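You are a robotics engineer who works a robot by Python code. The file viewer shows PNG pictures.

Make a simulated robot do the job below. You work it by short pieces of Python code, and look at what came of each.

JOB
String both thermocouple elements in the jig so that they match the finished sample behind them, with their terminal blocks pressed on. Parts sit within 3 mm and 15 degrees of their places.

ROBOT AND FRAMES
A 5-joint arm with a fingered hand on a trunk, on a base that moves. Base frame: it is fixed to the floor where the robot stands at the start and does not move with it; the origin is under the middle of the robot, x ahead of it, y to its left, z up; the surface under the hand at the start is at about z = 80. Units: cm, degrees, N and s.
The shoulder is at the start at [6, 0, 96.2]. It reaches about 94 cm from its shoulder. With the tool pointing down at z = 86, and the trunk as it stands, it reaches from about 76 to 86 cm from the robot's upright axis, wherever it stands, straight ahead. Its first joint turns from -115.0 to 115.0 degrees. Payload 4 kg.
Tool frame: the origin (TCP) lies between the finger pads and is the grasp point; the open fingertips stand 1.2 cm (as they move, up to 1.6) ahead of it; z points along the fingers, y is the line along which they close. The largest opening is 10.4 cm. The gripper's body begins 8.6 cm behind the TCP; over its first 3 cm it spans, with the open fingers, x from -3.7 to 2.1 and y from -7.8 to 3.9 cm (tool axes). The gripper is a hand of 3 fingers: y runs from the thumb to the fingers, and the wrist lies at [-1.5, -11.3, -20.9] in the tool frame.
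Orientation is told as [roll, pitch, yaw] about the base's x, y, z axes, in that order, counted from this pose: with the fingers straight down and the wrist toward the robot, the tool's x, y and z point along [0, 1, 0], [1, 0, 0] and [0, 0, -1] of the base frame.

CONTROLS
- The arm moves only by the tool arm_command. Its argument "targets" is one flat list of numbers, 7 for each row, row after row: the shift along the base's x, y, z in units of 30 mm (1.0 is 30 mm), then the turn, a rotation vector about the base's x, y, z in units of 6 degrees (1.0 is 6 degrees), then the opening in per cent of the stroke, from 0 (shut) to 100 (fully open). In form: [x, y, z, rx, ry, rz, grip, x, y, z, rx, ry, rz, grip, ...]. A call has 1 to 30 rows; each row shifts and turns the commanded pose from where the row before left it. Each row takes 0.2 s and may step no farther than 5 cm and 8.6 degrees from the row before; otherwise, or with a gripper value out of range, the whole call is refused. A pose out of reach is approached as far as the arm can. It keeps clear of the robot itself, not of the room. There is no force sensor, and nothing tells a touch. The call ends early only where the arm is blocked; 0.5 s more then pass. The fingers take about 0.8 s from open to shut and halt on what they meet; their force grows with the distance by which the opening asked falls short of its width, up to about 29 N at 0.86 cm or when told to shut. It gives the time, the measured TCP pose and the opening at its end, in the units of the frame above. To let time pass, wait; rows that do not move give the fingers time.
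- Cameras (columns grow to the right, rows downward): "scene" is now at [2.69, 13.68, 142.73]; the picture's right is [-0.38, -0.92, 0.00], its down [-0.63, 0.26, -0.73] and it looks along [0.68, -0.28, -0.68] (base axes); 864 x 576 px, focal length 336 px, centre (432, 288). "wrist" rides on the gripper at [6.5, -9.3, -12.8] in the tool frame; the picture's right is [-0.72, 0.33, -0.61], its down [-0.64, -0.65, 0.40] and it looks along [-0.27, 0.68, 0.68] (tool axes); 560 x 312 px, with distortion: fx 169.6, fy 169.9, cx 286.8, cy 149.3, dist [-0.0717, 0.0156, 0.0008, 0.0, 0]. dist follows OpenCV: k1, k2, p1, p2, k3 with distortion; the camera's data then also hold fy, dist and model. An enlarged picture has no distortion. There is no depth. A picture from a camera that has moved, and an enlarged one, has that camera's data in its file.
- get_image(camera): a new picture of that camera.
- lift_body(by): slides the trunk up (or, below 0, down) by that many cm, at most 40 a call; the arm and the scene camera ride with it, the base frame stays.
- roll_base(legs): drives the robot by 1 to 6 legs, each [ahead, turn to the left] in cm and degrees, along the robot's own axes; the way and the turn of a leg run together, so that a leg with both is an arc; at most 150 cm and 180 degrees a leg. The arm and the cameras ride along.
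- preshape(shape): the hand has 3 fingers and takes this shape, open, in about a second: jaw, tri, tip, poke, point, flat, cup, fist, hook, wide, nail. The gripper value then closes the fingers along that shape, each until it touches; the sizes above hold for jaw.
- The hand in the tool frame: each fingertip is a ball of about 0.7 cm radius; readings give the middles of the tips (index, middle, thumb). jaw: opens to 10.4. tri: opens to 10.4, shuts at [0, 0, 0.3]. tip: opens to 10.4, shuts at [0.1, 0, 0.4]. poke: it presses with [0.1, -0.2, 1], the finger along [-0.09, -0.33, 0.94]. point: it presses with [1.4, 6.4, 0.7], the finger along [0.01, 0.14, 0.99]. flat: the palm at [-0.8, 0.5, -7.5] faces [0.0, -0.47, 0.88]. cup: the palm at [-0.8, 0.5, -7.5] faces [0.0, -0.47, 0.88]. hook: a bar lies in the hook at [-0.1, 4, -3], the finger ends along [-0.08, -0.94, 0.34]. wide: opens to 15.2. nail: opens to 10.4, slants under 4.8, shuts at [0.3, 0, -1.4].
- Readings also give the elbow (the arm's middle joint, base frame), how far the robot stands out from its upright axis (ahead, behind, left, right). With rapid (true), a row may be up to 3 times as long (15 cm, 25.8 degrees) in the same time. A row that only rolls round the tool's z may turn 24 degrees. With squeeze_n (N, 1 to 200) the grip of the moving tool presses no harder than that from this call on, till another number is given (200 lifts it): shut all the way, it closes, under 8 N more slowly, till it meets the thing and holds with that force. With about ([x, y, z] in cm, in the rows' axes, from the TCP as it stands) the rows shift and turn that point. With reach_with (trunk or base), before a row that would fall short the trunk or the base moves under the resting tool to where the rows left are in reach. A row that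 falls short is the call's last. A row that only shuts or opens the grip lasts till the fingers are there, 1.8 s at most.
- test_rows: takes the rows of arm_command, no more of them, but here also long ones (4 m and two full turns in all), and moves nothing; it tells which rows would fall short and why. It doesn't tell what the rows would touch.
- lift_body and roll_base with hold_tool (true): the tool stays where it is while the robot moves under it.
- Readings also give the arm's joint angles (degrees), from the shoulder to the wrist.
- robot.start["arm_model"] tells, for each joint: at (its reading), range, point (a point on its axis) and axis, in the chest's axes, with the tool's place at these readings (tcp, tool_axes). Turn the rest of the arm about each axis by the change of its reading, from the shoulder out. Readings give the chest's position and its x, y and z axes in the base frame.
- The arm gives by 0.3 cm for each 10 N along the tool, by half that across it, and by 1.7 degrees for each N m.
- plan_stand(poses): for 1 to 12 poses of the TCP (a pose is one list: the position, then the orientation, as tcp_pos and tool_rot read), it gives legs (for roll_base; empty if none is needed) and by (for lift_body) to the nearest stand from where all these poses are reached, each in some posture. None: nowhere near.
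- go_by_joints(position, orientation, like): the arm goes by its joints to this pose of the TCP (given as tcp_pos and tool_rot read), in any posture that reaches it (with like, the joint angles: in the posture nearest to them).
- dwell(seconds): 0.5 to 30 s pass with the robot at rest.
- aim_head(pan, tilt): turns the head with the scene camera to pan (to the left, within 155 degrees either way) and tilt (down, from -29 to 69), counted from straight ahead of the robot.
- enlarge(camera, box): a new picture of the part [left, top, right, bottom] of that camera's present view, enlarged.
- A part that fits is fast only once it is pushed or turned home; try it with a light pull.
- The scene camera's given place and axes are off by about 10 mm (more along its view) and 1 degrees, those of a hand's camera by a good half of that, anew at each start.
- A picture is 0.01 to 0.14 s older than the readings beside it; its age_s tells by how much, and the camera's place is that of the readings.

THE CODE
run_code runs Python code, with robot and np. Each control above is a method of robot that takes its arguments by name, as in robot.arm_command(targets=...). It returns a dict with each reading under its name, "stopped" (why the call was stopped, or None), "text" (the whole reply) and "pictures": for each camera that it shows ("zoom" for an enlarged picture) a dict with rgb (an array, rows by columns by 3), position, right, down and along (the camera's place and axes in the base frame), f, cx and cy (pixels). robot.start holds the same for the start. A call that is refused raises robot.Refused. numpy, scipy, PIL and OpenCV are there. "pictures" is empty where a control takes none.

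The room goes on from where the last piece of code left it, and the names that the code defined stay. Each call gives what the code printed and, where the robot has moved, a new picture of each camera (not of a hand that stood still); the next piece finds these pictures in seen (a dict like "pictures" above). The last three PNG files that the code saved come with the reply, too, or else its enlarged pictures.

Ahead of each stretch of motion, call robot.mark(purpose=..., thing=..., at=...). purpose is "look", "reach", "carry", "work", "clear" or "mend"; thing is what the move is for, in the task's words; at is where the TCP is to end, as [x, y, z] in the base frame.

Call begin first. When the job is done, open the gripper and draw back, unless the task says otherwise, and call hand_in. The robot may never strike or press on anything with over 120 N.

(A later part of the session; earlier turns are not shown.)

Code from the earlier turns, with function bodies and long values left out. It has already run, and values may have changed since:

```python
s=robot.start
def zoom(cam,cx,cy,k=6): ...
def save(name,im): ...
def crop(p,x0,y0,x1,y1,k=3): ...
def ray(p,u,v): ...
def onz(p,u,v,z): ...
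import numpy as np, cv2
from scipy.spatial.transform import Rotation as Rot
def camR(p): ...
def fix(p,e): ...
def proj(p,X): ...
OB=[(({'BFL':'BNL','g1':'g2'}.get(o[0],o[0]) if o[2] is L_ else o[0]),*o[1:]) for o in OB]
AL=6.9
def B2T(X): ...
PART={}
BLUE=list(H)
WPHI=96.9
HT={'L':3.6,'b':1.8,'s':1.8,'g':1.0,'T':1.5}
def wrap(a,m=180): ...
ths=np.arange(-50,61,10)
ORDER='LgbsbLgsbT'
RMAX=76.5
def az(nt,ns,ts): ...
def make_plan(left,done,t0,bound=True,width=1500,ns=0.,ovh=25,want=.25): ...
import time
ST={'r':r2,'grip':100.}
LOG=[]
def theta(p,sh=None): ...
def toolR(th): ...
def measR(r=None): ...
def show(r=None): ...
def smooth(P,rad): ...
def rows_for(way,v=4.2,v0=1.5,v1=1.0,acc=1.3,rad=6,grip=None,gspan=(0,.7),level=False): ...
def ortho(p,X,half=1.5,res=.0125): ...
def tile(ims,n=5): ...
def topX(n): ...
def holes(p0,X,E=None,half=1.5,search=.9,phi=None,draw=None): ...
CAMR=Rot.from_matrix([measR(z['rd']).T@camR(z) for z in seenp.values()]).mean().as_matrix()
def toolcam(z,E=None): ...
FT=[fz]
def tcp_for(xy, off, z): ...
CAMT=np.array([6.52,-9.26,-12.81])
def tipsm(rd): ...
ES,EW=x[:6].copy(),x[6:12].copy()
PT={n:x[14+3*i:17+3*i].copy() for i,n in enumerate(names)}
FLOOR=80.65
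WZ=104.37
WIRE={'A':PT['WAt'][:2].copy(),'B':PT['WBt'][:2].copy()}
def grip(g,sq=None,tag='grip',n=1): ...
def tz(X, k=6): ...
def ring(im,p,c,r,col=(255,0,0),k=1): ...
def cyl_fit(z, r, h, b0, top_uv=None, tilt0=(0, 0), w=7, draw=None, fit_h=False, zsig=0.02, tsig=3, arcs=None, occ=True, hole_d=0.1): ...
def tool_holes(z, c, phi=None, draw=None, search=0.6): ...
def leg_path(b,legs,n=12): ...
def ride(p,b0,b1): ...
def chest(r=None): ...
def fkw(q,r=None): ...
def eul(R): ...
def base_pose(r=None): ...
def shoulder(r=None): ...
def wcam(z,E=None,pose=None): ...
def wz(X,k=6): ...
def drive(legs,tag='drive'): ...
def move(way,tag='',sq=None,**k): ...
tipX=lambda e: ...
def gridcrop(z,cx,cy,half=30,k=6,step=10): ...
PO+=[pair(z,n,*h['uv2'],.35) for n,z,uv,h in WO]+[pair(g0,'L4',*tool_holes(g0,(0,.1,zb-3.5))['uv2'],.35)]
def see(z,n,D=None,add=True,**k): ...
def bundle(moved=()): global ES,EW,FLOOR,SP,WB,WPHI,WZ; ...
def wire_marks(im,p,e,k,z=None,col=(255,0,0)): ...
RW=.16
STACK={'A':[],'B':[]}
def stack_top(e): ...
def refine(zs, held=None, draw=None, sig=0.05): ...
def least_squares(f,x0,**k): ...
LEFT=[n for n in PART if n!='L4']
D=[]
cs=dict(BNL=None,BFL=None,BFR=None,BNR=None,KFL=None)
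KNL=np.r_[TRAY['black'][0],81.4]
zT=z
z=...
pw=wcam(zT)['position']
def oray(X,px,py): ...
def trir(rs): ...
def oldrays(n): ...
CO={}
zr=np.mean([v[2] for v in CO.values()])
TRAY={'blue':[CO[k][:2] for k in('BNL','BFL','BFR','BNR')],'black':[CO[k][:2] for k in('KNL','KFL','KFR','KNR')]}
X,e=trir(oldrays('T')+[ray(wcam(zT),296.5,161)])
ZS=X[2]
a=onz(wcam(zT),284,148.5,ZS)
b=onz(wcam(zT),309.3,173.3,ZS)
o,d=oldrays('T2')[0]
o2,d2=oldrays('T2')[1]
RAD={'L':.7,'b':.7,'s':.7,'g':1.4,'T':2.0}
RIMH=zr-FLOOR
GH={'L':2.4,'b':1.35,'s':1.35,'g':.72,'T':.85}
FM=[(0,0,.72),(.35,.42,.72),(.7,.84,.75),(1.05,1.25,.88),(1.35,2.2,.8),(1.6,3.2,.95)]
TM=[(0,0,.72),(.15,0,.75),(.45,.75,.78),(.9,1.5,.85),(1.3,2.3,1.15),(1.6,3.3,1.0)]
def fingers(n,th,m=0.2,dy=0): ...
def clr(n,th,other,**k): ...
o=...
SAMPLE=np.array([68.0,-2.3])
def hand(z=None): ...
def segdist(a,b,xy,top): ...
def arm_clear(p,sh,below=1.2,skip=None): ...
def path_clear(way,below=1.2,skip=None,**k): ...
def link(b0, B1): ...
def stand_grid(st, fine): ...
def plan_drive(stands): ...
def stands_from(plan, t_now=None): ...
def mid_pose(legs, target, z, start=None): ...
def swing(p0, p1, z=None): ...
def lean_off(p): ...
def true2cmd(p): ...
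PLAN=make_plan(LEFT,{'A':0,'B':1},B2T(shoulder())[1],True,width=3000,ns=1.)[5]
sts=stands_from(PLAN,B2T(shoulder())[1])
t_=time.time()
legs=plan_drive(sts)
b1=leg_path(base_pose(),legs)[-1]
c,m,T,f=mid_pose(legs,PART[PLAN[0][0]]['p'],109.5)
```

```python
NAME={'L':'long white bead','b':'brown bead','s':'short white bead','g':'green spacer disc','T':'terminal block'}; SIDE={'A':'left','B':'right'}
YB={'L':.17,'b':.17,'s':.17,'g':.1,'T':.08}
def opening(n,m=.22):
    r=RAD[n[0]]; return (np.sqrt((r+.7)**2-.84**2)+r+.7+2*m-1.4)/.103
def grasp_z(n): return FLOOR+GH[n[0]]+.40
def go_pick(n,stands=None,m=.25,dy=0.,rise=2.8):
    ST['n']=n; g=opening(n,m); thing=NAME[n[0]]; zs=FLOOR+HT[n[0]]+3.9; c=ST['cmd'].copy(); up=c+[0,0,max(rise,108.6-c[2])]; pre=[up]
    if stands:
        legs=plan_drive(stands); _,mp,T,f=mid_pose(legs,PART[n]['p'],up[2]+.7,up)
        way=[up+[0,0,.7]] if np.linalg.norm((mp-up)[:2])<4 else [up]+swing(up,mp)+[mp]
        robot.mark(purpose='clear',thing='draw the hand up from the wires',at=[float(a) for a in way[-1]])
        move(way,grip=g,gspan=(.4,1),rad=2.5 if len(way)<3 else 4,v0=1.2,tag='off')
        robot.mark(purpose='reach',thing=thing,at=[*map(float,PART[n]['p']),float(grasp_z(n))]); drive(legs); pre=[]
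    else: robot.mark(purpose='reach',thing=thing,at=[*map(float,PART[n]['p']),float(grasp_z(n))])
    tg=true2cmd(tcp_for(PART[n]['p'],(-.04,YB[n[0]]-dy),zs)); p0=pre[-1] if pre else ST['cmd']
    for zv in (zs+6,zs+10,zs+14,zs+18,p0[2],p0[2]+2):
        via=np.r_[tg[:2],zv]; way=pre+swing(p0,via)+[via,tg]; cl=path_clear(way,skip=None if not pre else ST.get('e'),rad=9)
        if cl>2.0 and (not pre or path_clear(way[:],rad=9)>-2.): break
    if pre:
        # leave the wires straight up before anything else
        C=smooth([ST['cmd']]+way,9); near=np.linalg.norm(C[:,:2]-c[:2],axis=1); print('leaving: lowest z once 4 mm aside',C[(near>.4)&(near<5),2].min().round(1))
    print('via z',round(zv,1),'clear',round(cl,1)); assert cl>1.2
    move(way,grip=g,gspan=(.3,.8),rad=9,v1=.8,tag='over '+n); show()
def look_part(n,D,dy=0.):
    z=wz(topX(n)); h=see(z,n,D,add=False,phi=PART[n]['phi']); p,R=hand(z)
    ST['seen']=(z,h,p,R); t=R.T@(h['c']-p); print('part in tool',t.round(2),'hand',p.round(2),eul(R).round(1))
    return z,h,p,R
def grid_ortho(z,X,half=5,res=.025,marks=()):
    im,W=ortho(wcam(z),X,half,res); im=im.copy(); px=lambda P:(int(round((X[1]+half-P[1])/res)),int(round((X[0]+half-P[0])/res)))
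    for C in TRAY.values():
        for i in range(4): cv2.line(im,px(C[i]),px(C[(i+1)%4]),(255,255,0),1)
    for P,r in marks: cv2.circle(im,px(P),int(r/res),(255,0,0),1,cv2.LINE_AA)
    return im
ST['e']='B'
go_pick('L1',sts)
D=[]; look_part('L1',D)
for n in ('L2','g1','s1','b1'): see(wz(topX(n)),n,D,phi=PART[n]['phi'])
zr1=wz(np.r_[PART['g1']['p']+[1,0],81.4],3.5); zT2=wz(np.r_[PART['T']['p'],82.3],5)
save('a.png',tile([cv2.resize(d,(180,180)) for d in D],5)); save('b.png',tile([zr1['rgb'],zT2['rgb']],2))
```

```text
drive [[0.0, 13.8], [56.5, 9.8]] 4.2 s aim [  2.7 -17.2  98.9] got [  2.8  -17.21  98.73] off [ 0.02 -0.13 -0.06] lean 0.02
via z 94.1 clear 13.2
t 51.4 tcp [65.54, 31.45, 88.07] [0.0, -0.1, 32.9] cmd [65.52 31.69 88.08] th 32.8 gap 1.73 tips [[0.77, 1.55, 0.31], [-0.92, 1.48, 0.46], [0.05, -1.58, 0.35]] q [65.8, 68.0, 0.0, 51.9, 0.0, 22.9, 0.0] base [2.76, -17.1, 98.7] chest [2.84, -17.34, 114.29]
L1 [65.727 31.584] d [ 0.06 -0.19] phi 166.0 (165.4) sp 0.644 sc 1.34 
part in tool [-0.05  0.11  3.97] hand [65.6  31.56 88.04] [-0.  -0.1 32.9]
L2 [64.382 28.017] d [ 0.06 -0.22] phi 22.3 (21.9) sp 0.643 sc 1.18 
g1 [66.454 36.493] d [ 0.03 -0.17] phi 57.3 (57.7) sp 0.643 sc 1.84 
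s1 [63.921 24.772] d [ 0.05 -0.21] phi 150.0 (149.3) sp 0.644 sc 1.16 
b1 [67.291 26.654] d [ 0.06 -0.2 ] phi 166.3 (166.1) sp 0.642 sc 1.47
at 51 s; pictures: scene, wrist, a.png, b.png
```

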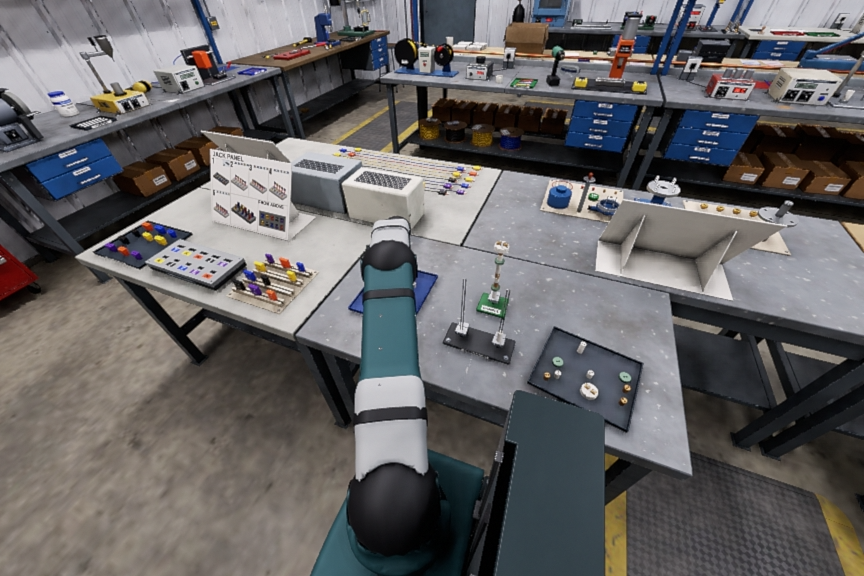

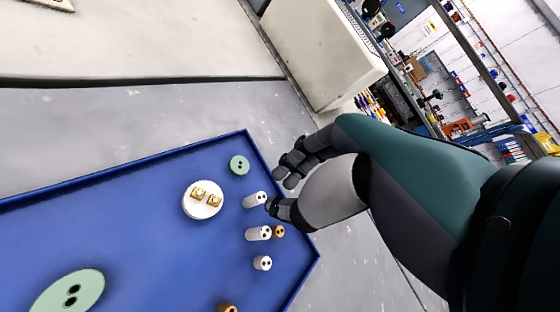

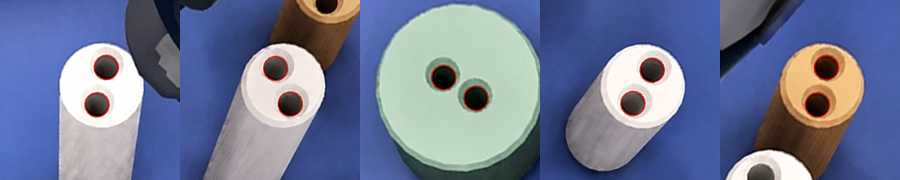

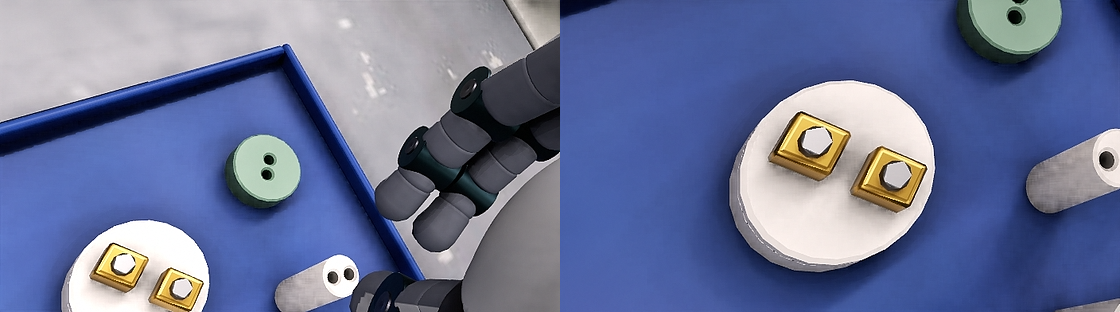

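```python
def in_hand(D=None,z=None):
    n=ST['n']; zb=ST['zb']; k=n[0]; z=z or tz([0,0,zb-HT[k]/2+.3]); h=tool_holes(z,(0,.1,zb-HT[k]+.1),phi=ST.get('phit'),search=.45)
    good=abs(h['sp']-SP)<.03 and h['score']>.2
    x,cnt,rms=cyl_fit(z,RAD[k],HT[k],(h['c'][0],h['c'][1],zb) if good else (0,.1,zb),h['uv'] if good else None,draw=D,tsig=2.5)
    if good: ST['phit']=h['phi']
    ST['top']=h['c']; ST['bot']=x[:3]; ST['tilt']=x[3:5]
    print('in hand: top',h['c'].round(2),'phi %.1f sp %.3f sc %.2f'%(h['phi'],h['sp'],h['score']),'' if good else 'BORES NOT FOUND','bottom',x[:3].round(2),'tilt',x[3:5].round(1),cnt,'rms %.2f'%rms)
    return z,good
def descend(D,dy=0.,tol=.2,dz=0.):
    n=ST['n']; k=n[0]; z,h,p,R=ST['seen']; assert h['good']
    want=np.array([-.04,YB[k]-dy]); t=R.T@(h['c']-p); d=R@np.r_[t[:2]-want,0]; d[2]=0; c=ST['cmd'].copy(); zoff=.5*(p[2]-c[2]); zg=grasp_z(n)+dz-zoff
    ST['phit']=(h['phi']-eul(R)[2])%180
    move([c+d+[0,0,-1.6],np.r_[(c+d)[:2],zg]],v=2.0,v0=1.2,v1=.5,acc=.7,rad=1,tag='down '+n)
    z=tz([0,0,GH[k]+.4-HT[k]/2+.3]); ST['zb']=.5*hand(z)[0][2]+.5*(ST['cmd'][2]+zoff)-FLOOR; zz,good=in_hand(D,z); err=ST['top'][:2]-want; print('off centre',err.round(2),'zb %.2f'%ST['zb'])
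    return good and np.abs(err).max()<tol
def close(D,sq=5):
    grip(0,sq=sq); r=ST['r']; print('closed: gap',r['finger_gap'],r['fingertips']); return in_hand(D)[1]
def rest_plan(done_n=None,e=None,t=None,**k):
    left=[n for n in LEFT if n!=done_n]; dn={x:len(STACK[x])+(x==e) for x in 'AB'}
    return make_plan(left,dn,t,True,width=2000,ns=1.,**k)[5] if left else ()
def place_stands(e):
    th=WPHI-ST['phit']; th=AL+wrap(th-AL); w=B2T(WIRE[e]); t=w[1]-(w[0]-1)*np.tan(np.radians(th-AL))-1.5/np.cos(np.radians(th-AL))
    pl=rest_plan(ST['n'],e,t); first=[(WIRE[e],th)]; rest=stands_from(pl,t)
    if pl and abs(pl[0][2]-t)<=1.5:
        first.append((PART[pl[0][0]]['p'],pl[0][3]+AL))
    return th,[first]+rest,pl
def lift(e,D):
    n=ST['n']; ST['e']=e; c=ST['cmd'].copy(); zc=max(109.2,107.2+ST['zb']+.6); th,sts,pl=place_stands(e); th0=theta(WIRE[e])
    if abs(th-th0)<2.5: mp=true2cmd(np.r_[WIRE[e],zc])
    else: legs=plan_drive(sts); _,mp,T,f=mid_pose(legs,WIRE[e],zc)
    robot.mark(purpose='carry',thing=NAME[n[0]]+' to the '+SIDE[e]+' wires',at=[*map(float,WIRE[e]),float(WZ+ST['zb'])])
    for zv in (c[2]+9,c[2]+14,c[2]+19,zc):
        via=np.r_[c[:2],zv]; way=[via]+swing(via,mp)+[mp]; cl=path_clear(way,below=ST['zb']+.1,rad=9)
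        if cl>1.7: break
    print('via z',round(zv,1),'clear',round(cl,1)); assert cl>1.2
    move(way,v0=.7,acc=1.1,rad=9,tag='lift '+n); show(); return in_hand(D)[1]
def small(D,box=(40,560,260,900),k=.6): return tile([cv2.resize(d[box[0]:box[1],box[2]:box[3]],None,fx=k,fy=k,interpolation=cv2.INTER_AREA) for d in D],4)
D=[]
if descend(D) and close(D): lift('A',D)
save('a.png',small(D))
```

```text
in hand: top [-0.05  0.19 -0.89] phi 132.9 sp 0.645 sc 0.97  bottom [-0.03  0.14  2.76] tilt [-0.4  0.7] 34 rms 0.21
off centre [-0.01  0.02] zb 2.77
closed: gap 0.49 [[0.84, 1.03, 0.39], [-0.81, 1.02, 0.43], [0.0, -1.09, 0.33]]
in hand: top [-0.02  0.18 -0.89] phi 133.0 sp 0.654 sc 0.97  bottom [-0.08  0.13  2.77] tilt [0.9 0.8] 31 rms 0.17
via z 110.6 clear 1.6
t 58.2 tcp [65.04, -11.26, 110.49] [0.1, -0.2, -1.4] cmd [ 64.91 -11.22 110.57] th -1.3 gap 0.43 tips [[0.92, 0.96, 0.38], [-0.81, 1.02, 0.43], [-0.12, -1.13, 0.28]] q [100.0, 25.6, 0.0, 89.7, 0.0, 27.5, 0.2] base [2.76, -17.1, 98.7] chest [2.84, -17.34, 114.29]
in hand: top [-0.09  0.17 -0.89] phi 135.4 sp 0.647 sc 1.01  bottom [-0.1   0.1   2.77] tilt [0.1 1. ] 31 rms 0.53
at 58 s; pictures: scene, wrist, a.png
```

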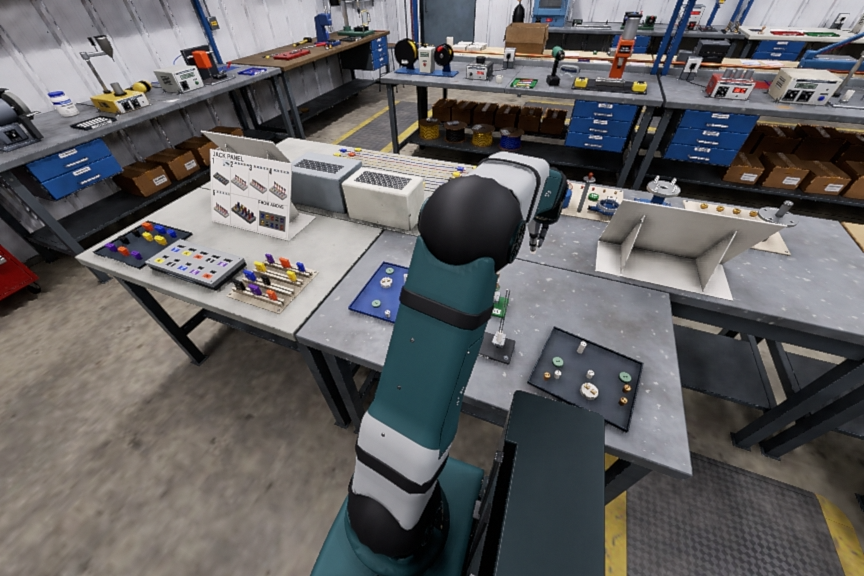

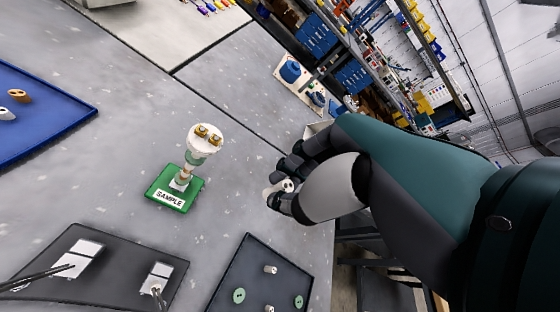

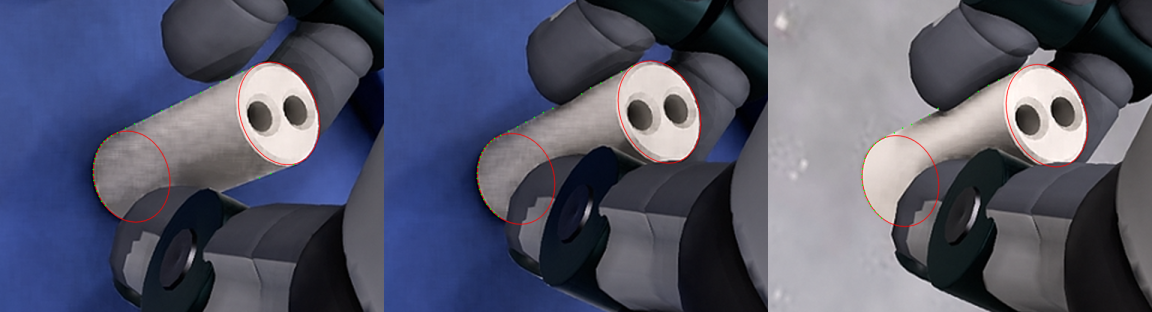

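```python
def other(e): return 'B' if e=='A' else 'A'
def held(): k=ST['n'][0]; return (ST['bot'],RAD[k],HT[k])
def aim_pt():
    # point of the held part's axis, 3 mm above its bottom, in the tool frame
    b=ST['bot']; return np.r_[b[:2]+.3*np.radians(ST['tilt']),ST['zb']]
def measure(D,DW):
    e=ST['e']; o=other(e); z=tz([0,0,ST['zb']-HT[ST['n'][0]]/2+1.0]); _,good=in_hand(D,z); zs=[(z,e)]
    p,R=hand(z); tc=toolcam(s['pictures']['wrist']); X=R.T@(tipX(o)-[0,0,1]-p); uv=proj(tc,X)
    if len(STACK[o])<10 and (X-tc['position'])@tc['along']>3 and 5<uv[0]<555 and 5<uv[1]<307: zs.append((tz(X),o))
    p,R=refine(zs,held(),DW); w=R.T@(tipX(e)-p); a=aim_pt(); d=tipX(e)-(p+R@a); ye=wrap(eul(R)[2]+ST['phit']-WPHI); ST['last']=(z,p,R)
    print('wire in tool',w.round(2),'gap %.2f'%-d[2],'error (tool x,y)',(R.T@np.r_[d[:2],0])[:2].round(2),'yaw err %.1f'%ye,'hand tilt',eul(R)[:2].round(1),'true-cmd',(p-ST['cmd']).round(2))
    return d,ye,good
GAP={'L':1.4,'b':1.4,'s':1.4,'g':2.2,'T':2.9}
def carry(D,DW):
    e=ST['e']; th,sts,pl=place_stands(e); ST['plan']=pl
    if abs(th-theta(WIRE[e]))>2.5: drive(plan_drive(sts))
    tg=true2cmd(tcp_for(WIRE[e],aim_pt(),WZ+ST['zb']+GAP[ST['n'][0]])); c=ST['cmd'].copy(); via=np.r_[tg[:2],max(c[2],tg[2])]
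    way=swing(c,via)+[via,tg]; cl=path_clear(way,below=ST['zb']+.1,skip=e,rad=2.5); print('clear',round(cl,1)); assert cl>1
    move(way,rad=2.5,v1=.6,acc=1.1,tag='hover'); show(); return measure(D,DW)
def near(d,D,DW,gap=.4):
    c=ST['cmd'].copy(); dd=d+[0,0,gap]; move([c+dd*[1,1,.45],c+dd],v=.9,v0=.6,v1=.3,acc=.3,rad=.4,tag='near'); return measure(D,DW)
def pics(D,DW):
    ims=[small(D)]+([tile(DW,4)] if DW else []); w=max(i.shape[1] for i in ims); save('a.png',np.vstack([np.pad(i,((0,0),(0,w-i.shape[1]),(0,0))) for i in ims]))
D=[];DW=[]
d,ye,good=carry(D,DW); pics(D,DW)
```

```text
drive [[53.2, -3.9], [0.0, -33.0]] 4.8 s aim [-3.5 35.6 61.9] got [-3.52 35.08 62.2 ] off [-0.08 -0.11 -0.04] lean 0.01
clear 7.8
t 64.1 tcp [51.47, 1.41, 108.89] [0.0, -0.2, -37.9] cmd [ 51.49   1.43 108.88] th -38.1 gap 0.42 tips [[0.92, 0.96, 0.38], [-0.81, 1.02, 0.43], [-0.05, -1.15, 0.34]] q [100.2, 29.9, 0.0, 85.7, 0.0, 27.2, 0.0] base [-3.46, 35.17, 62.4] chest [-3.57, 34.98, 114.22]
in hand: top [-0.06  0.19 -0.89] phi 133.5 sp 0.650 sc 1.03  bottom [-0.08  0.13  2.77] tilt [0.3 1. ] 30 rms 0.97
refine shift [-0.044  0.043 -0.034] sd [0.012 0.029 0.043] n [(27, 7), (0, 0)] rms px 0.62
wire in tool [-0.13  0.15  4.15] gap 1.39 error (tool x,y) [-0.05  0.03] yaw err -1.2 hand tilt [-0.  -0.2] true-cmd [-0.03  0.05 -0.01]
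at 64 s; pictures: scene, wrist, a.png
```

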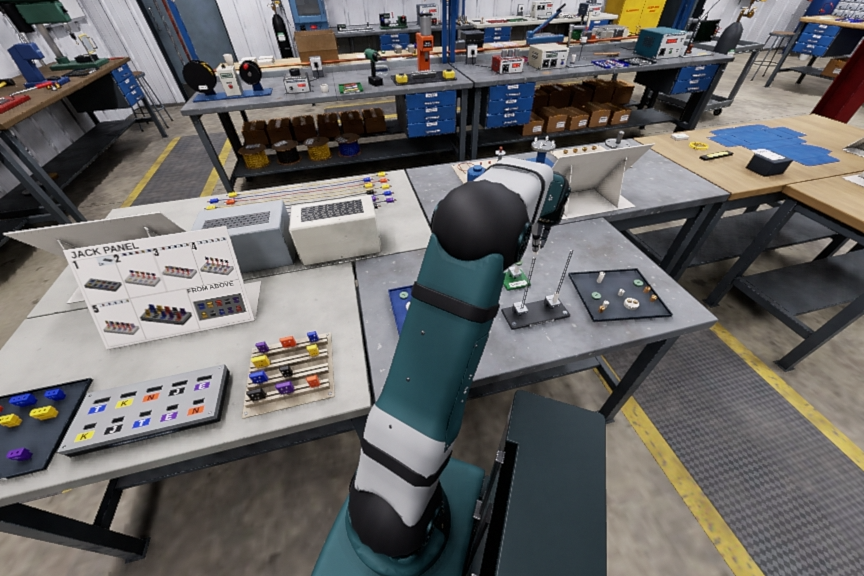

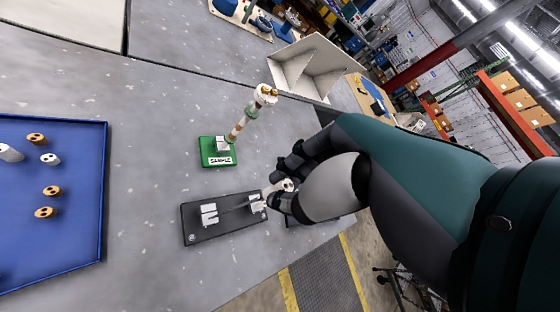

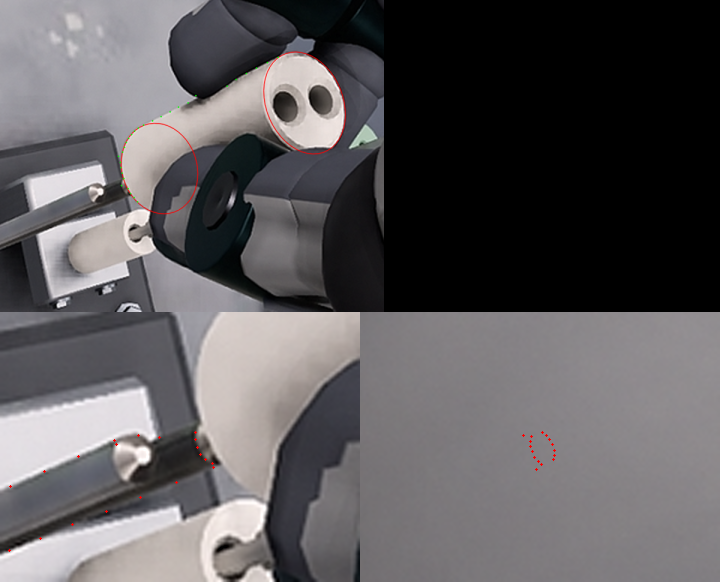

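```python
def wire_model(e,cam,lo,hi,tips=True,n=10):
    d=SP/2*np.array([np.cos(np.radians(WPHI)),np.sin(np.radians(WPHI)),0]); P=[];T=[];N=[];I=[]
    for i,sg in enumerate((1,-1)):
        c=np.r_[WIRE[e],WZ-.1]+sg*d; e1=cam-c; e1[2]=0; e1/=np.linalg.norm(e1); e2=np.array([-e1[1],e1[0],0])
        for sd in (1,-1):
            for u in np.linspace(lo,hi,n): P.append(c+sd*RW*e2-[0,0,u]); T.append([0,0,1.]); N.append(sd*e2); I.append((i,0))
        if tips:
            for a in np.radians(np.r_[np.linspace(-55,55,7),180+np.linspace(-55,55,7)]): nn=np.cos(a)*e1+np.sin(a)*e2; P.append(c+RW*nn); T.append([-nn[1],nn[0],0]); N.append(nn); I.append((i,1))
    P,T,N,I=map(np.array,(P,T,N,I)); ok=np.ones(len(P),bool); dd=P-cam
    for i,sg in enumerate((1,-1)):
        c=np.r_[WIRE[e],0]+sg*d; t=((c[:2]-cam[:2])@dd[:,:2].T)/(dd[:,:2]**2).sum(1); Q=cam+t[:,None]*dd
        ok&=~((I[:,0]!=i)&(np.linalg.norm(Q[:,:2]-c[:2],axis=1)<RW+.05)&(Q[:,2]<WZ+.15)&((t<1)|(I[:,1]==0)))
    return P[ok],T[ok],N[ok],I[ok]
def hidden(P,p,R,cam,held):
    tips=tipsm(ST['r']); B=[(tips[2]+[0,0,.1],.95),(tips[2]+[0,-.6,-1],1.05),(tips[2]+[0,-1.3,-2.2],1.35),(tips[2]+[0,-1.9,-3.8],1.5),(tips[0],.85),(tips[1],.85),(tips[0]+[0,1,-1.3],1.1),(tips[1]+[0,1,-1.3],1.1),(np.array([0,-3.7,-5.5]),2.1),(np.array([0,-3.7,-7.3]),2.4)]
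    dd=P-cam; L=np.linalg.norm(dd,axis=1); dd=dd/L[:,None]; hid=np.zeros(len(P),bool)
    for c,rr in B: v=p+R@c-cam; hid|=(np.linalg.norm(np.cross(dd,v),axis=1)<rr)&(dd@v<L)
    if held is not None:
        b,r_,h_=held
        for u in np.linspace(0,h_,8):
            c=p+R@(b-[0,0,u]); t=(c[2]-cam[2])/dd[:,2]; Q=cam+t[:,None]*dd; hid|=(np.linalg.norm(Q-c,axis=1)<r_+.08)&(t<L)
    return hid
D=[];DW=[]; d,ye,good=measure(D,DW)
d,ye,good=near(d,D,DW)
def scene_at(X,k=6):
    pc=fix(robot.get_image(camera='scene')['pictures']['scene'],ES); z=zoom('scene',*proj(pc,X),k); z['rd']=LOG[-1][1]; return z
sv=scene_at(tipX('A')); im=crop(sv,372,208,492,348,3).copy(); q=fix(sv,ES); q['cx']-=372; q['cy']-=208; wire_marks(im,q,'A',3); DW.append(im[80:350]); pics(D[1:],DW)
```

```text
in hand: top [-0.06  0.19 -0.89] phi 133.5 sp 0.650 sc 1.04  bottom [-0.08  0.13  2.77] tilt [0.3 0.9] 30 rms 0.96
refine shift [-0.047  0.037 -0.029] sd [0.011 0.027 0.043] n [(37, 17)] rms px 0.77
wire in tool [-0.12  0.15  4.16] gap 1.39 error (tool x,y) [-0.05  0.02] yaw err -1.2 hand tilt [-0.  -0.2] true-cmd [-0.03  0.05 -0.01]
in hand: top [-0.07  0.19 -0.89] phi 134.3 sp 0.649 sc 1.09  bottom [-0.08  0.13  2.77] tilt [0.1 1. ] 30 rms 0.87
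refine shift [-0.114  0.06  -0.057] sd [0.012 0.029 0.043] n [(25, 7)] rms px 0.86
wire in tool [-0.03  0.18  3.1 ] gap 0.34 error (tool x,y) [0.05 0.05] yaw err -0.5 hand tilt [-0.  -0.2] true-cmd [-0.1   0.04 -0.07]
at 65 s; pictures: scene, wrist, a.png
```

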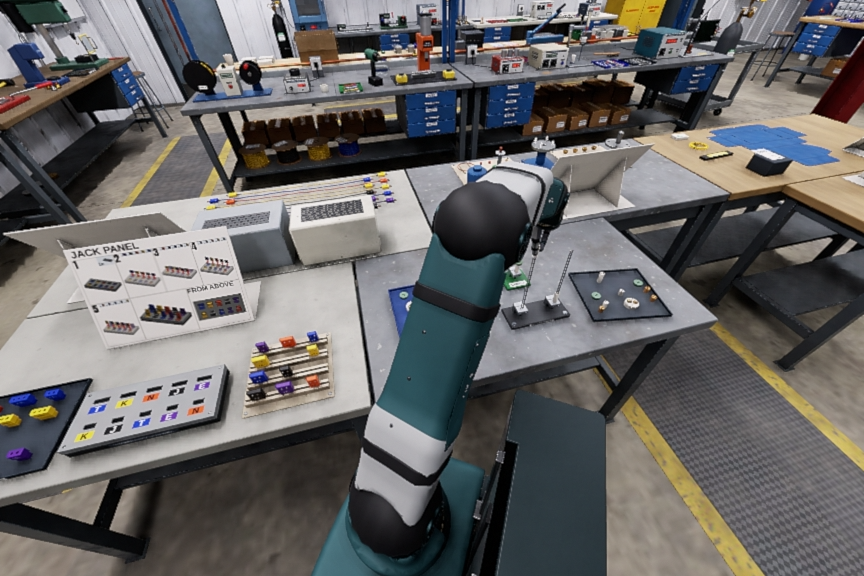

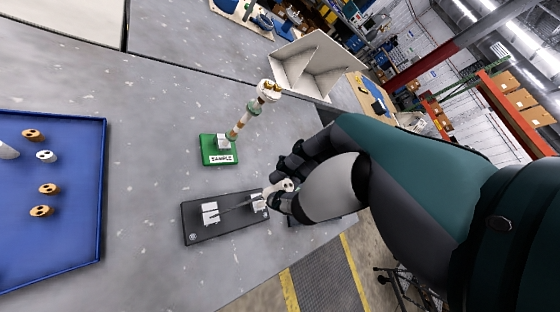

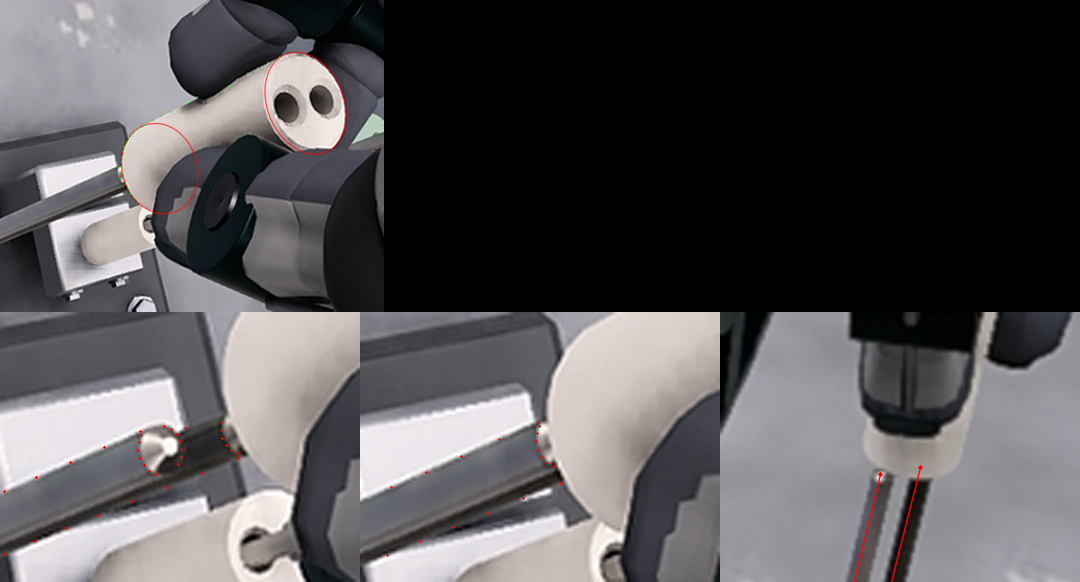

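```python
def insert(d,D,DW,depth=1.1):
    e=ST['e']; n=ST['n']; top0=ST['top'].copy(); c=ST['cmd'].copy(); dd=np.r_[.7*d[:2],0]; gap=-d[2]
    robot.mark(purpose='work',thing='thread the '+NAME[n[0]]+' on the '+SIDE[e]+' wires',at=[*map(float,WIRE[e]),float(WZ+ST['zb']-depth)])
    move([c+dd+[0,0,-.22],c+dd+[0,0,-gap-depth]],v=.45,v0=.25,v1=.3,acc=.07,rad=.1,tag='insert')
    d2,ye,good=measure(D,DW); slip=np.linalg.norm(ST['top']-top0); print('depth %.2f slip %.2f'%(d2[2],slip))
    return good and slip<.15 and d2[2]>depth-.25 and np.linalg.norm(d2[:2])<.2
def release(D=None):
    n,e=ST['n'],ST['e']; robot.mark(purpose='clear',thing='let the '+NAME[n[0]]+' slide down',at=[float(a) for a in ST['cmd']])
    grip(opening(n,.4)); STACK[e].append(n); LEFT.remove(n); X=np.r_[WIRE[e],stack_top(e)]; z=wz(X-[0,0,1]); im=z['rgb'].copy(); ring(im,wcam(z),X,RAD[n[0]]); ST['rel']=im; print('stacks',STACK); return im
D=[];DW=[]
if insert(d,D,DW): DW.append(release()[20:290,100:460])
pics(D,DW)
```

```text
in hand: top [-0.08  0.2  -0.89] phi 134.3 sp 0.642 sc 1.03  bottom [-0.08  0.1   2.77] tilt [0.1 1.7] 31 rms 0.67
refine shift [-0.034 -0.01  -0.   ] sd [0.019 0.048 0.05 ] n [(9, 0)] rms px 0.25
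wire in tool [-0.1   0.1   1.63] gap -1.13 error (tool x,y) [-0.01 -0.02] yaw err -0.5 hand tilt [-0.  -0.2] true-cmd [-0.04  0.03 -0.1 ]
depth 1.13 slip 0.01
stacks {'A': ['L1'], 'B': ['L4']}
at 67 s; pictures: scene, wrist, a.png
```

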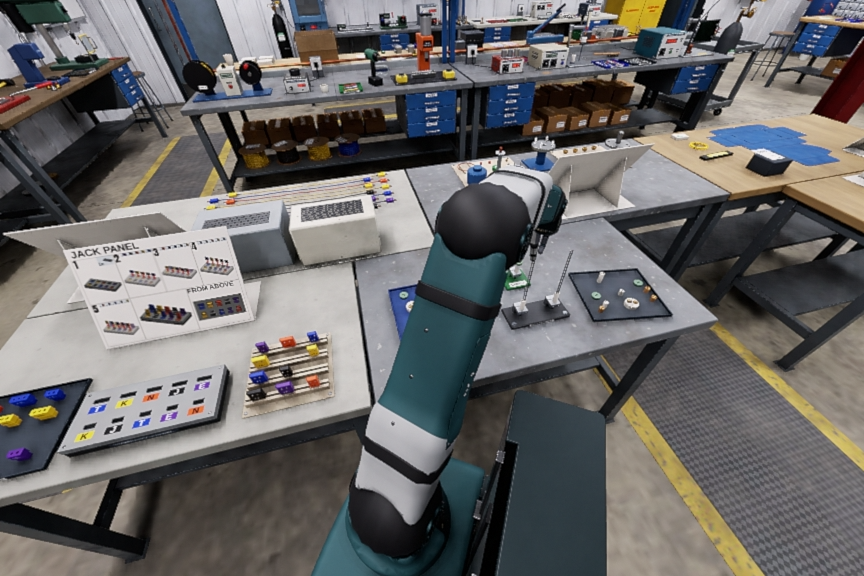

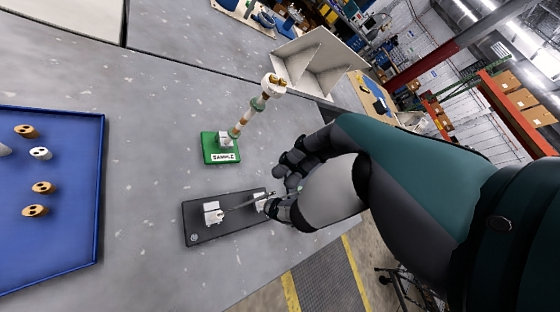

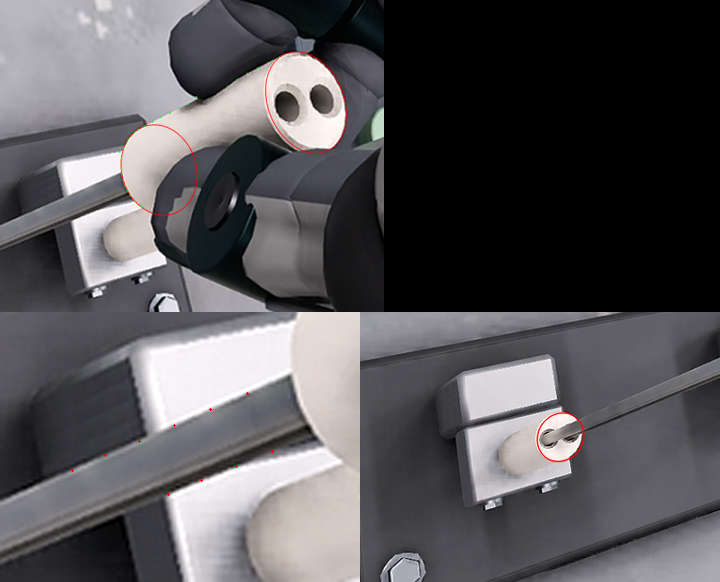

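```python
X,e_=trir([ray(wcam(zr1),286,46),ray(wcam(zT),410,148.5)]); print('BFL',X,e_)
for nm,a,b in (('screwL',(258,140),(284,148.5)),('screwR',(337,176),(309.3,173.3))):
    X,e_=trir([ray(wcam(zT2),*a),ray(wcam(zT),*b)]); print(nm,X,e_)
ims=[grid_ortho(zr1,np.r_[PART['g1']['p']+[.06,-.2],81.5],6,.025,[(PART['g1']['p']+[.03,-.17],1.4)]),grid_ortho(zT2,np.r_[PART['T']['p'],82.0],3,.0125,[(PART['T']['p'],2.0)])]
zs1=wz(np.r_[PART['s2']['p']+[-1,0],81.5],5); ims.append(grid_ortho(zs1,np.r_[PART['s2']['p'],81.5],6,.025))
save('a.png',tile(ims,3)); save('b.png',np.vstack([gridcrop(zT2,275,175,110,3,20)[:,:660],]))
pl=rest_plan(t=B2T(shoulder())[1])
for p_ in pl: print('  ',*p_)
```

```text
BFL [69.743 41.515 81.361] [0.07, 0.07]
screwL [60.084 34.743 82.832] [0.02, 0.02]
screwR [61.308 33.382 82.949] [0.06, 0.06]
   g2 A 40.0 -17 -14 9 1.47
   g4 B -14.0 -22 31 -44 0.59
   b2 A 58.0 -36 -30 25 0.26
   b6 B -30.0 -3 -2 -18 0.27
   s2 A 56.0 -37 19 -27 0.26
   s4 B 19.0 -49 -67 44 4.22
   b1 A -14.0 24 43 -45 0.37
   L2 A 56.0 -29 -58 45 1.05
   b4 B -58.0 7 25 -40 0.41
   g1 A 25.0 2 -50 41 -0.66
   L3 B -50.0 10 -55 36 2.26
   g3 B -55.0 4 -3 -17 1.64
   s1 A -3.0 16 30 -37 3.75
   b3 A 59.0 -38 -65 49 2.49
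   s3 B -65.0 24 -11 -7 0.6
   T A -11.0 30 -2 -6 2.39
   b5 B -24.0 -31 -33 17 0.26
   T2 B -33.0 -12 -34 19 1.68
at 67 s; pictures: a.png, b.png
```

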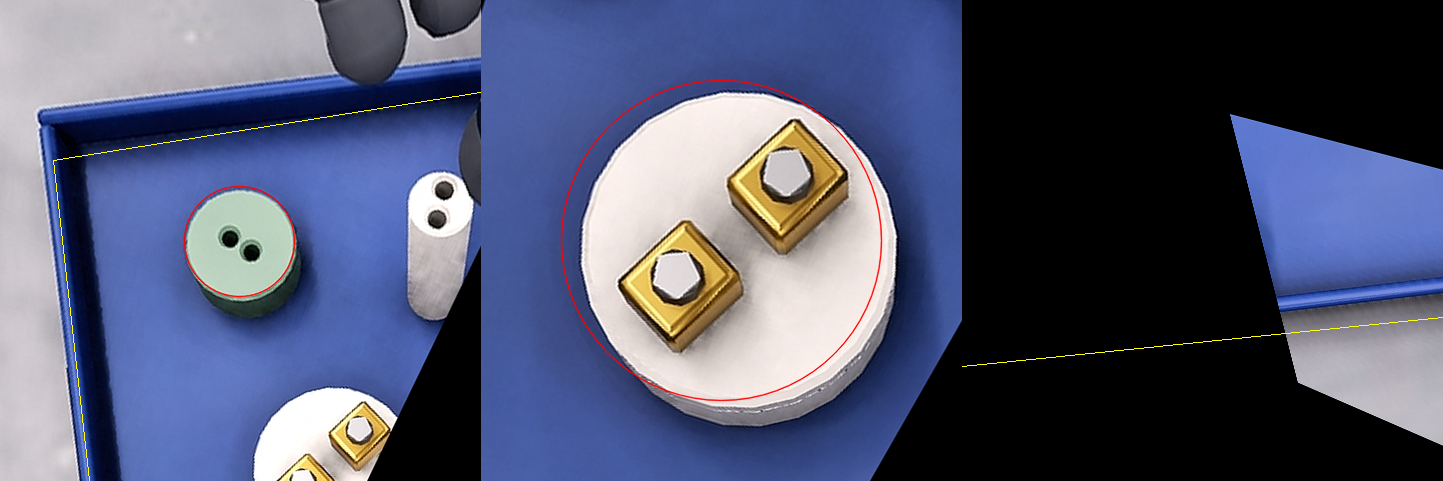

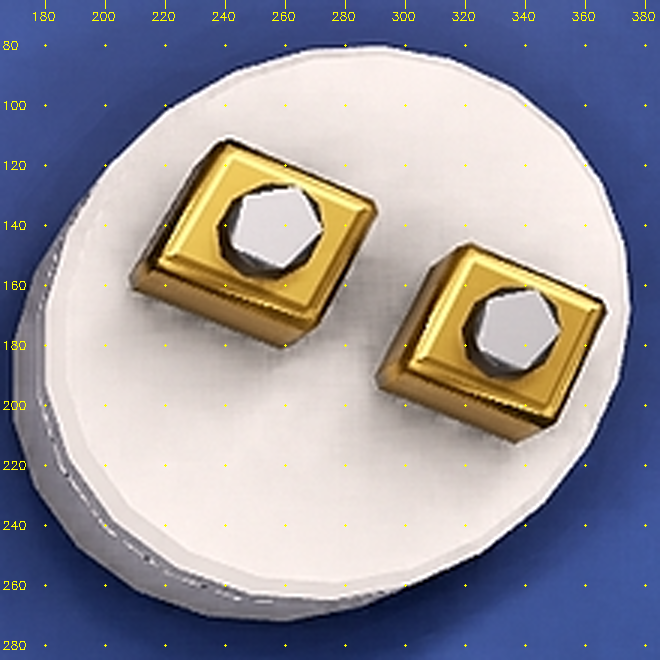

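```python
TRAY={'blue':[np.array(a) for a in((45.35,38.6),(69.74,41.5),(72.34,19.93),(47.9,16.95))],'black':[np.array(a) for a in((46.27,-20.7),(67.95,-22.29),(66.24,-46.63),(44.56,-45.04))]}; RIMH=1.0
PART['T'].update(p=np.array([60.66,34.12]),phi=133.)
for n,z,uv,sg in PO[-4:]:
    h=holes(wcam(z),topX(n),E=False,phi=PART[n]['phi']); PART[n].update(p=(PART[n]['p']*.4+h['c'][:2]*.6),phi=h['phi'])
class GHd(dict):
    pass
GHN={'s2':1.5}
def gh(n): return GHN.get(n,GH[n[0]])
def fingers(n,th,m=0.2,dy=0):
    r=RAD[n[0]]; h=gh(n); yf=np.sqrt((r+.7)**2-.84**2)+m; yt=r+.7+m
    S=np.array([(x_,yf+a+dy,h+b,c) for x_ in(.84,-.84) for a,b,c in FM]+[(.04,-yt-a+dy,h+.11+b,c) for a,b,c in TM])
    c,s_=np.cos(np.radians(th)),np.sin(np.radians(th))
    return PART[n]['p']+S[:,1:2]*[c,s_]+S[:,0:1]*[-s_,c],S[:,2],S[:,3]
def grasp_z(n): return FLOOR+gh(n)+.40
import functools
_clr=clr
@functools.lru_cache(None)
def _cl(n,o,key,ns):
    TS=np.arange(-66,80,1.0); th,D=az(B2T(PART[n]['p']),ns,TS); return np.array([_clr(n,t+AL,o) for t in th])
def make_plan(left,done,t0,bound=True,width=1500,ns=0.,ovh=25,want=.28):
    TS=np.arange(-66,80,1.0); tab={}
    for n in left:
        th,D=az(B2T(PART[n]['p']),ns,TS)
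        C={o:_cl(n,o,(*PART[n]['p'].round(2),*(PART[o]['p'].round(2) if o!='rim' else ()),gh(n)),ns) for o in ['rim']+[k for k in left if k!=n and np.linalg.norm(PART[k]['p']-PART[n]['p'])<7.5]}
        for e in 'AB':
            w=B2T(WIRE[e]); tp=wrap(th+wrap(WPHI-PART[n]['phi']))
            tpl=w[1]-(w[0]-ns)*np.tan(np.radians(tp))-1.5/np.cos(np.radians(tp)); Dp=(w[0]-ns)/np.cos(np.radians(tp))
            ok=(D<RMAX)&(Dp<RMAX)
            tab[n,e]=(ok,tpl,th,tp,C,np.maximum(D-70,0)+2*np.maximum(Dp-70,0)+.4*(np.maximum(-th-12,0)+np.maximum(-tp-12,0))+6*(TS<-46)+6*(tpl<-46))
    beam=[(0.,t0,done['A'],done['B'],frozenset(left),())]
    for step in range(len(left)):
        nx={}
        for cost,t,ia,ib,rem,path in beam:
            for e,i in (('A',ia),('B',ib)):
                if i>=10: continue
                for n in rem:
                    if n[0]!=ORDER[i] or (bound and (n in BLUE)!=(e=='A')): continue
                    ok,tpl,th,tp,C,pen=tab[n,e]
                    if not ok.any(): continue
                    cl=np.min([c for o,c in C.items() if o=='rim' or o in rem],axis=0)
                    d1=np.abs(TS-t); d2=np.abs(tpl-TS)
                    c=d1+ovh*(d1>.7)+d2+ovh*(d2>2)+pen+400*np.maximum(want-cl,0)+1e6*~ok
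                    for j in {int(np.argmin(c)),int(np.argmin(c+.6*tpl)),int(np.argmin(c-.6*tpl))}:
                        k=(rem-{n},ia+(e=='A'),round(tpl[j]/5)); v=cost+c[j]
                        if k not in nx or nx[k][0]>v: nx[k]=(v,tpl[j],ia+(e=='A'),ib+(e=='B'),rem-{n},path+((n,e,TS[j],round(th[j],1),round(tpl[j],1),round(tp[j],1),round(cl[j],2)),))
        beam=sorted(nx.values(),key=lambda b:b[0])[:width]
    return beam[0]
for bd in (True,False):
    b_=make_plan(LEFT,{'A':1,'B':1},B2T(shoulder())[1],bd,width=3000,ns=1.); print(bd,b_[0])
    for p_ in b_[5]: print('  ',*p_)
print(B2T(shoulder()))
```

```text
True 2086.2661920381033
   g2 A 40.0 -17.0 -14.1 8.7 1.08
   b2 A 59.0 -36.5 -29.7 24.7 0.28
   g4 B -20.0 -15.5 21.7 -38.3 0.3
   s2 A 22.0 -4.4 -11.7 6.0 -0.14
   b1 A -12.0 22.7 46.3 -46.7 0.37
   L2 A 57.0 -30.2 -56.2 44.4 1.03
   b4 B -56.0 5.2 28.3 -42.7 0.44
   g1 A 28.0 -1.0 -46.9 38.6 0.2
   s3 B -47.0 4.9 6.6 -25.8 0.43
   s1 A 6.0 8.2 43.0 -44.9 4.36
   b3 A 62.0 -39.7 -60.9 46.9 2.71
   b6 B -61.0 32.3 -33.0 17.1 1.17
   L3 B -33.0 -6.7 -35.6 19.7 2.37
   g3 B -36.0 -16.3 19.8 -36.9 1.07
   T A 20.0 4.6 24.2 -31.6 4.15
   s4 B 24.0 -51.6 -63.1 41.9 3.34
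   b5 B -35.0 -19.3 -44.8 28.4 0.34
   T2 B -35.0 -9.9 -36.9 21.1 1.28
False 2029.4844846337821
   g1 B 40.0 -10.8 -45.2 28.7 0.17
   b6 B -45.0 15.9 -18.1 0.7 0.74
   g2 A 20.0 4.1 -35.4 29.7 0.98
   b5 A -36.0 -18.2 -35.2 29.6 0.37
   s3 B -35.0 -8.7 23.4 -39.4 0.49
   s4 A 23.0 -51.1 -52.9 42.4 0.86
   b4 B -53.0 1.7 34.1 -46.1 0.49
   b2 A 59.0 -36.5 -29.7 24.7 0.28
   L3 B -30.0 -9.6 -32.7 16.8 2.39
   g3 B -33.0 -19.3 24.0 -39.8 0.95
   s2 B 24.0 -6.7 -20.7 3.7 -0.14
   b1 B -14.0 24.1 32.7 -45.4 0.37
   L2 A 51.0 -26.1 -63.9 48.4 1.13
   g4 A -64.0 29.9 -12.7 7.1 1.22
   T B -13.0 30.9 -12.8 -5.3 2.67
   s1 A -13.0 23.4 22.0 -29.7 4.21
   b3 A 66.0 -42.0 -56.6 44.6 2.66
   T2 A -52.0 11.4 -52.8 42.4 1.49
[ 4.127 40.185]
at 67 s; pictures: none, as the robot has not moved
```

```python
go_pick('g2',None,m=.35)
D=[]; look_part('g2',D)
for n in ('s2','b3','b2'): see(wz(topX(n)),n,D,phi=PART[n]['phi'])
zs1=wz(np.r_[PART['s2']['p']+[-.5,0],81.5],5); D.append(grid_ortho(zs1,np.r_[PART['s2']['p'],81.4],3,.025))
save('a.png',tile(D,5)); save('b.png',zs1['rgb'])
```

```text
leaving: lowest z once 4 mm aside 106.6
via z 91.3 clear 7.7
t 70.4 tcp [50.7, 31.64, 85.2] [0.0, -0.2, -11.2] cmd [50.77 31.72 85.32] th -11.3 gap 3.09 tips [[0.94, 2.39, 0.41], [-0.94, 2.34, 0.36], [0.03, -2.36, 0.31]] q [73.4, 39.9, 0.0, 119.0, 0.0, -16.1, 0.0] base [-3.46, 35.17, 62.4] chest [-3.56, 34.98, 114.22]
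g2 [50.848 31.603] d [-0.01 -0.05] phi 70.9 (71.2) sp 0.640 sc 1.68 
part in tool [-0.08  0.12  3.9 ] hand [50.74 31.71 85.21] [ -0.   -0.2 -11.2]
s2 [49.444 25.531] d [ 0.79 -0.1 ] phi 63.2 (86.4) sp 0.657 sc 0.14 BAD
b3 [55.326 22.975] d [-0.3  -0.53] phi 166.5 (10.3) sp 0.601 sc -0.00 BAD
b2 [59.168 23.718] d [0.5  0.14] phi 10.3 (35.6) sp 0.460 sc 0.03 BAD
at 70 s; pictures: scene, wrist, a.png, b.png
```

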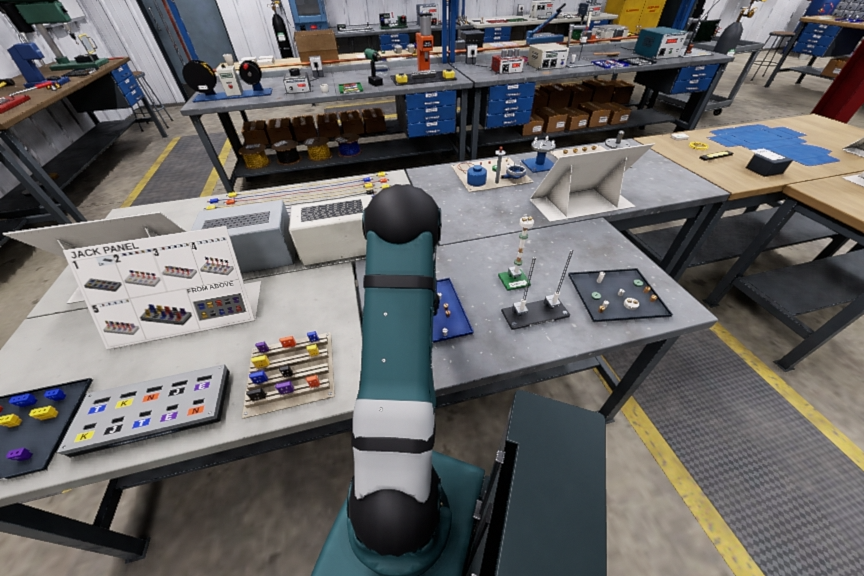

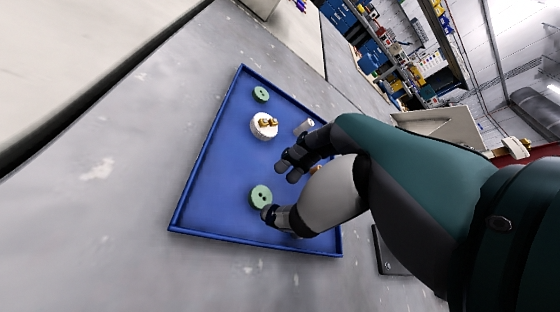

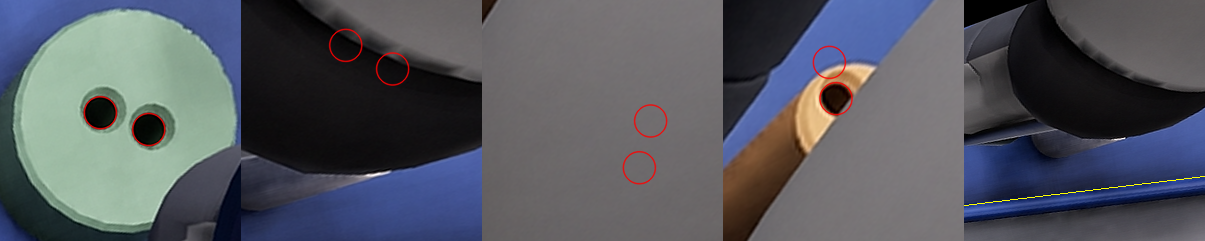

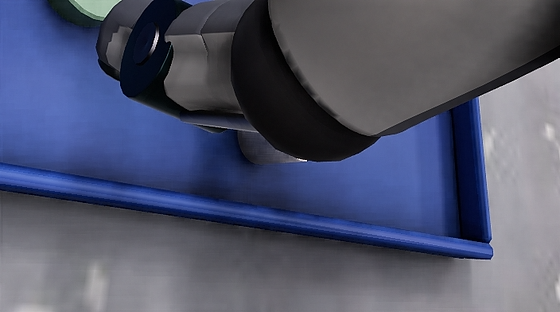

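```python
TRAY['blue'][0]=TRAY['blue'][0]-[.2,0]; TRAY['blue'][3]=TRAY['blue'][3]-[.22,0]; _cl.cache_clear()
D=[]
ok=descend(D); show()
if ok: close(D,sq=6); show()
save('a.png',small(D,k=.9))
```

```text
in hand: top [-0.03  0.09  0.3 ] phi 82.2 sp 0.639 sc 1.70  bottom [-0.05  0.09  1.19] tilt [ 1.8 -1.1] 22 rms 1.12
off centre [ 0.01 -0.01] zb 1.20
t 71.5 tcp [50.8, 31.73, 81.67] [0.0, -0.3, -11.2] cmd [50.78 31.68 81.59] th -11.2 gap 3.15 tips [[0.94, 2.39, 0.41], [-0.94, 2.34, 0.36], [-0.05, -2.49, 0.28]] q [73.4, 45.5, 0.0, 117.2, 0.0, -20.1, 0.0] base [-3.46, 35.17, 62.4] chest [-3.6, 34.98, 114.23]
closed: gap 1.99 [[0.86, 1.51, 0.4], [-0.85, 1.6, 0.45], [0.0, -2.06, 0.3]]
in hand: top [-0.11 -0.2   0.3 ] phi 83.6 sp 0.640 sc 1.52  bottom [-0.11 -0.21  1.19] tilt [1.1 0. ] 17 rms 1.03
t 72.6 tcp [50.71, 31.7, 81.63] [0.0, -0.1, -11.2] cmd [50.78 31.68 81.59] th -11.2 gap 1.99 tips [[0.86, 1.51, 0.4], [-0.85, 1.6, 0.45], [0.0, -2.06, 0.3]] q [73.4, 45.5, 0.0, 117.2, 0.0, -19.8, 0.0] base [-3.46, 35.17, 62.4] chest [-3.63, 34.99, 114.22]
at 73 s; pictures: scene, wrist, a.png
```

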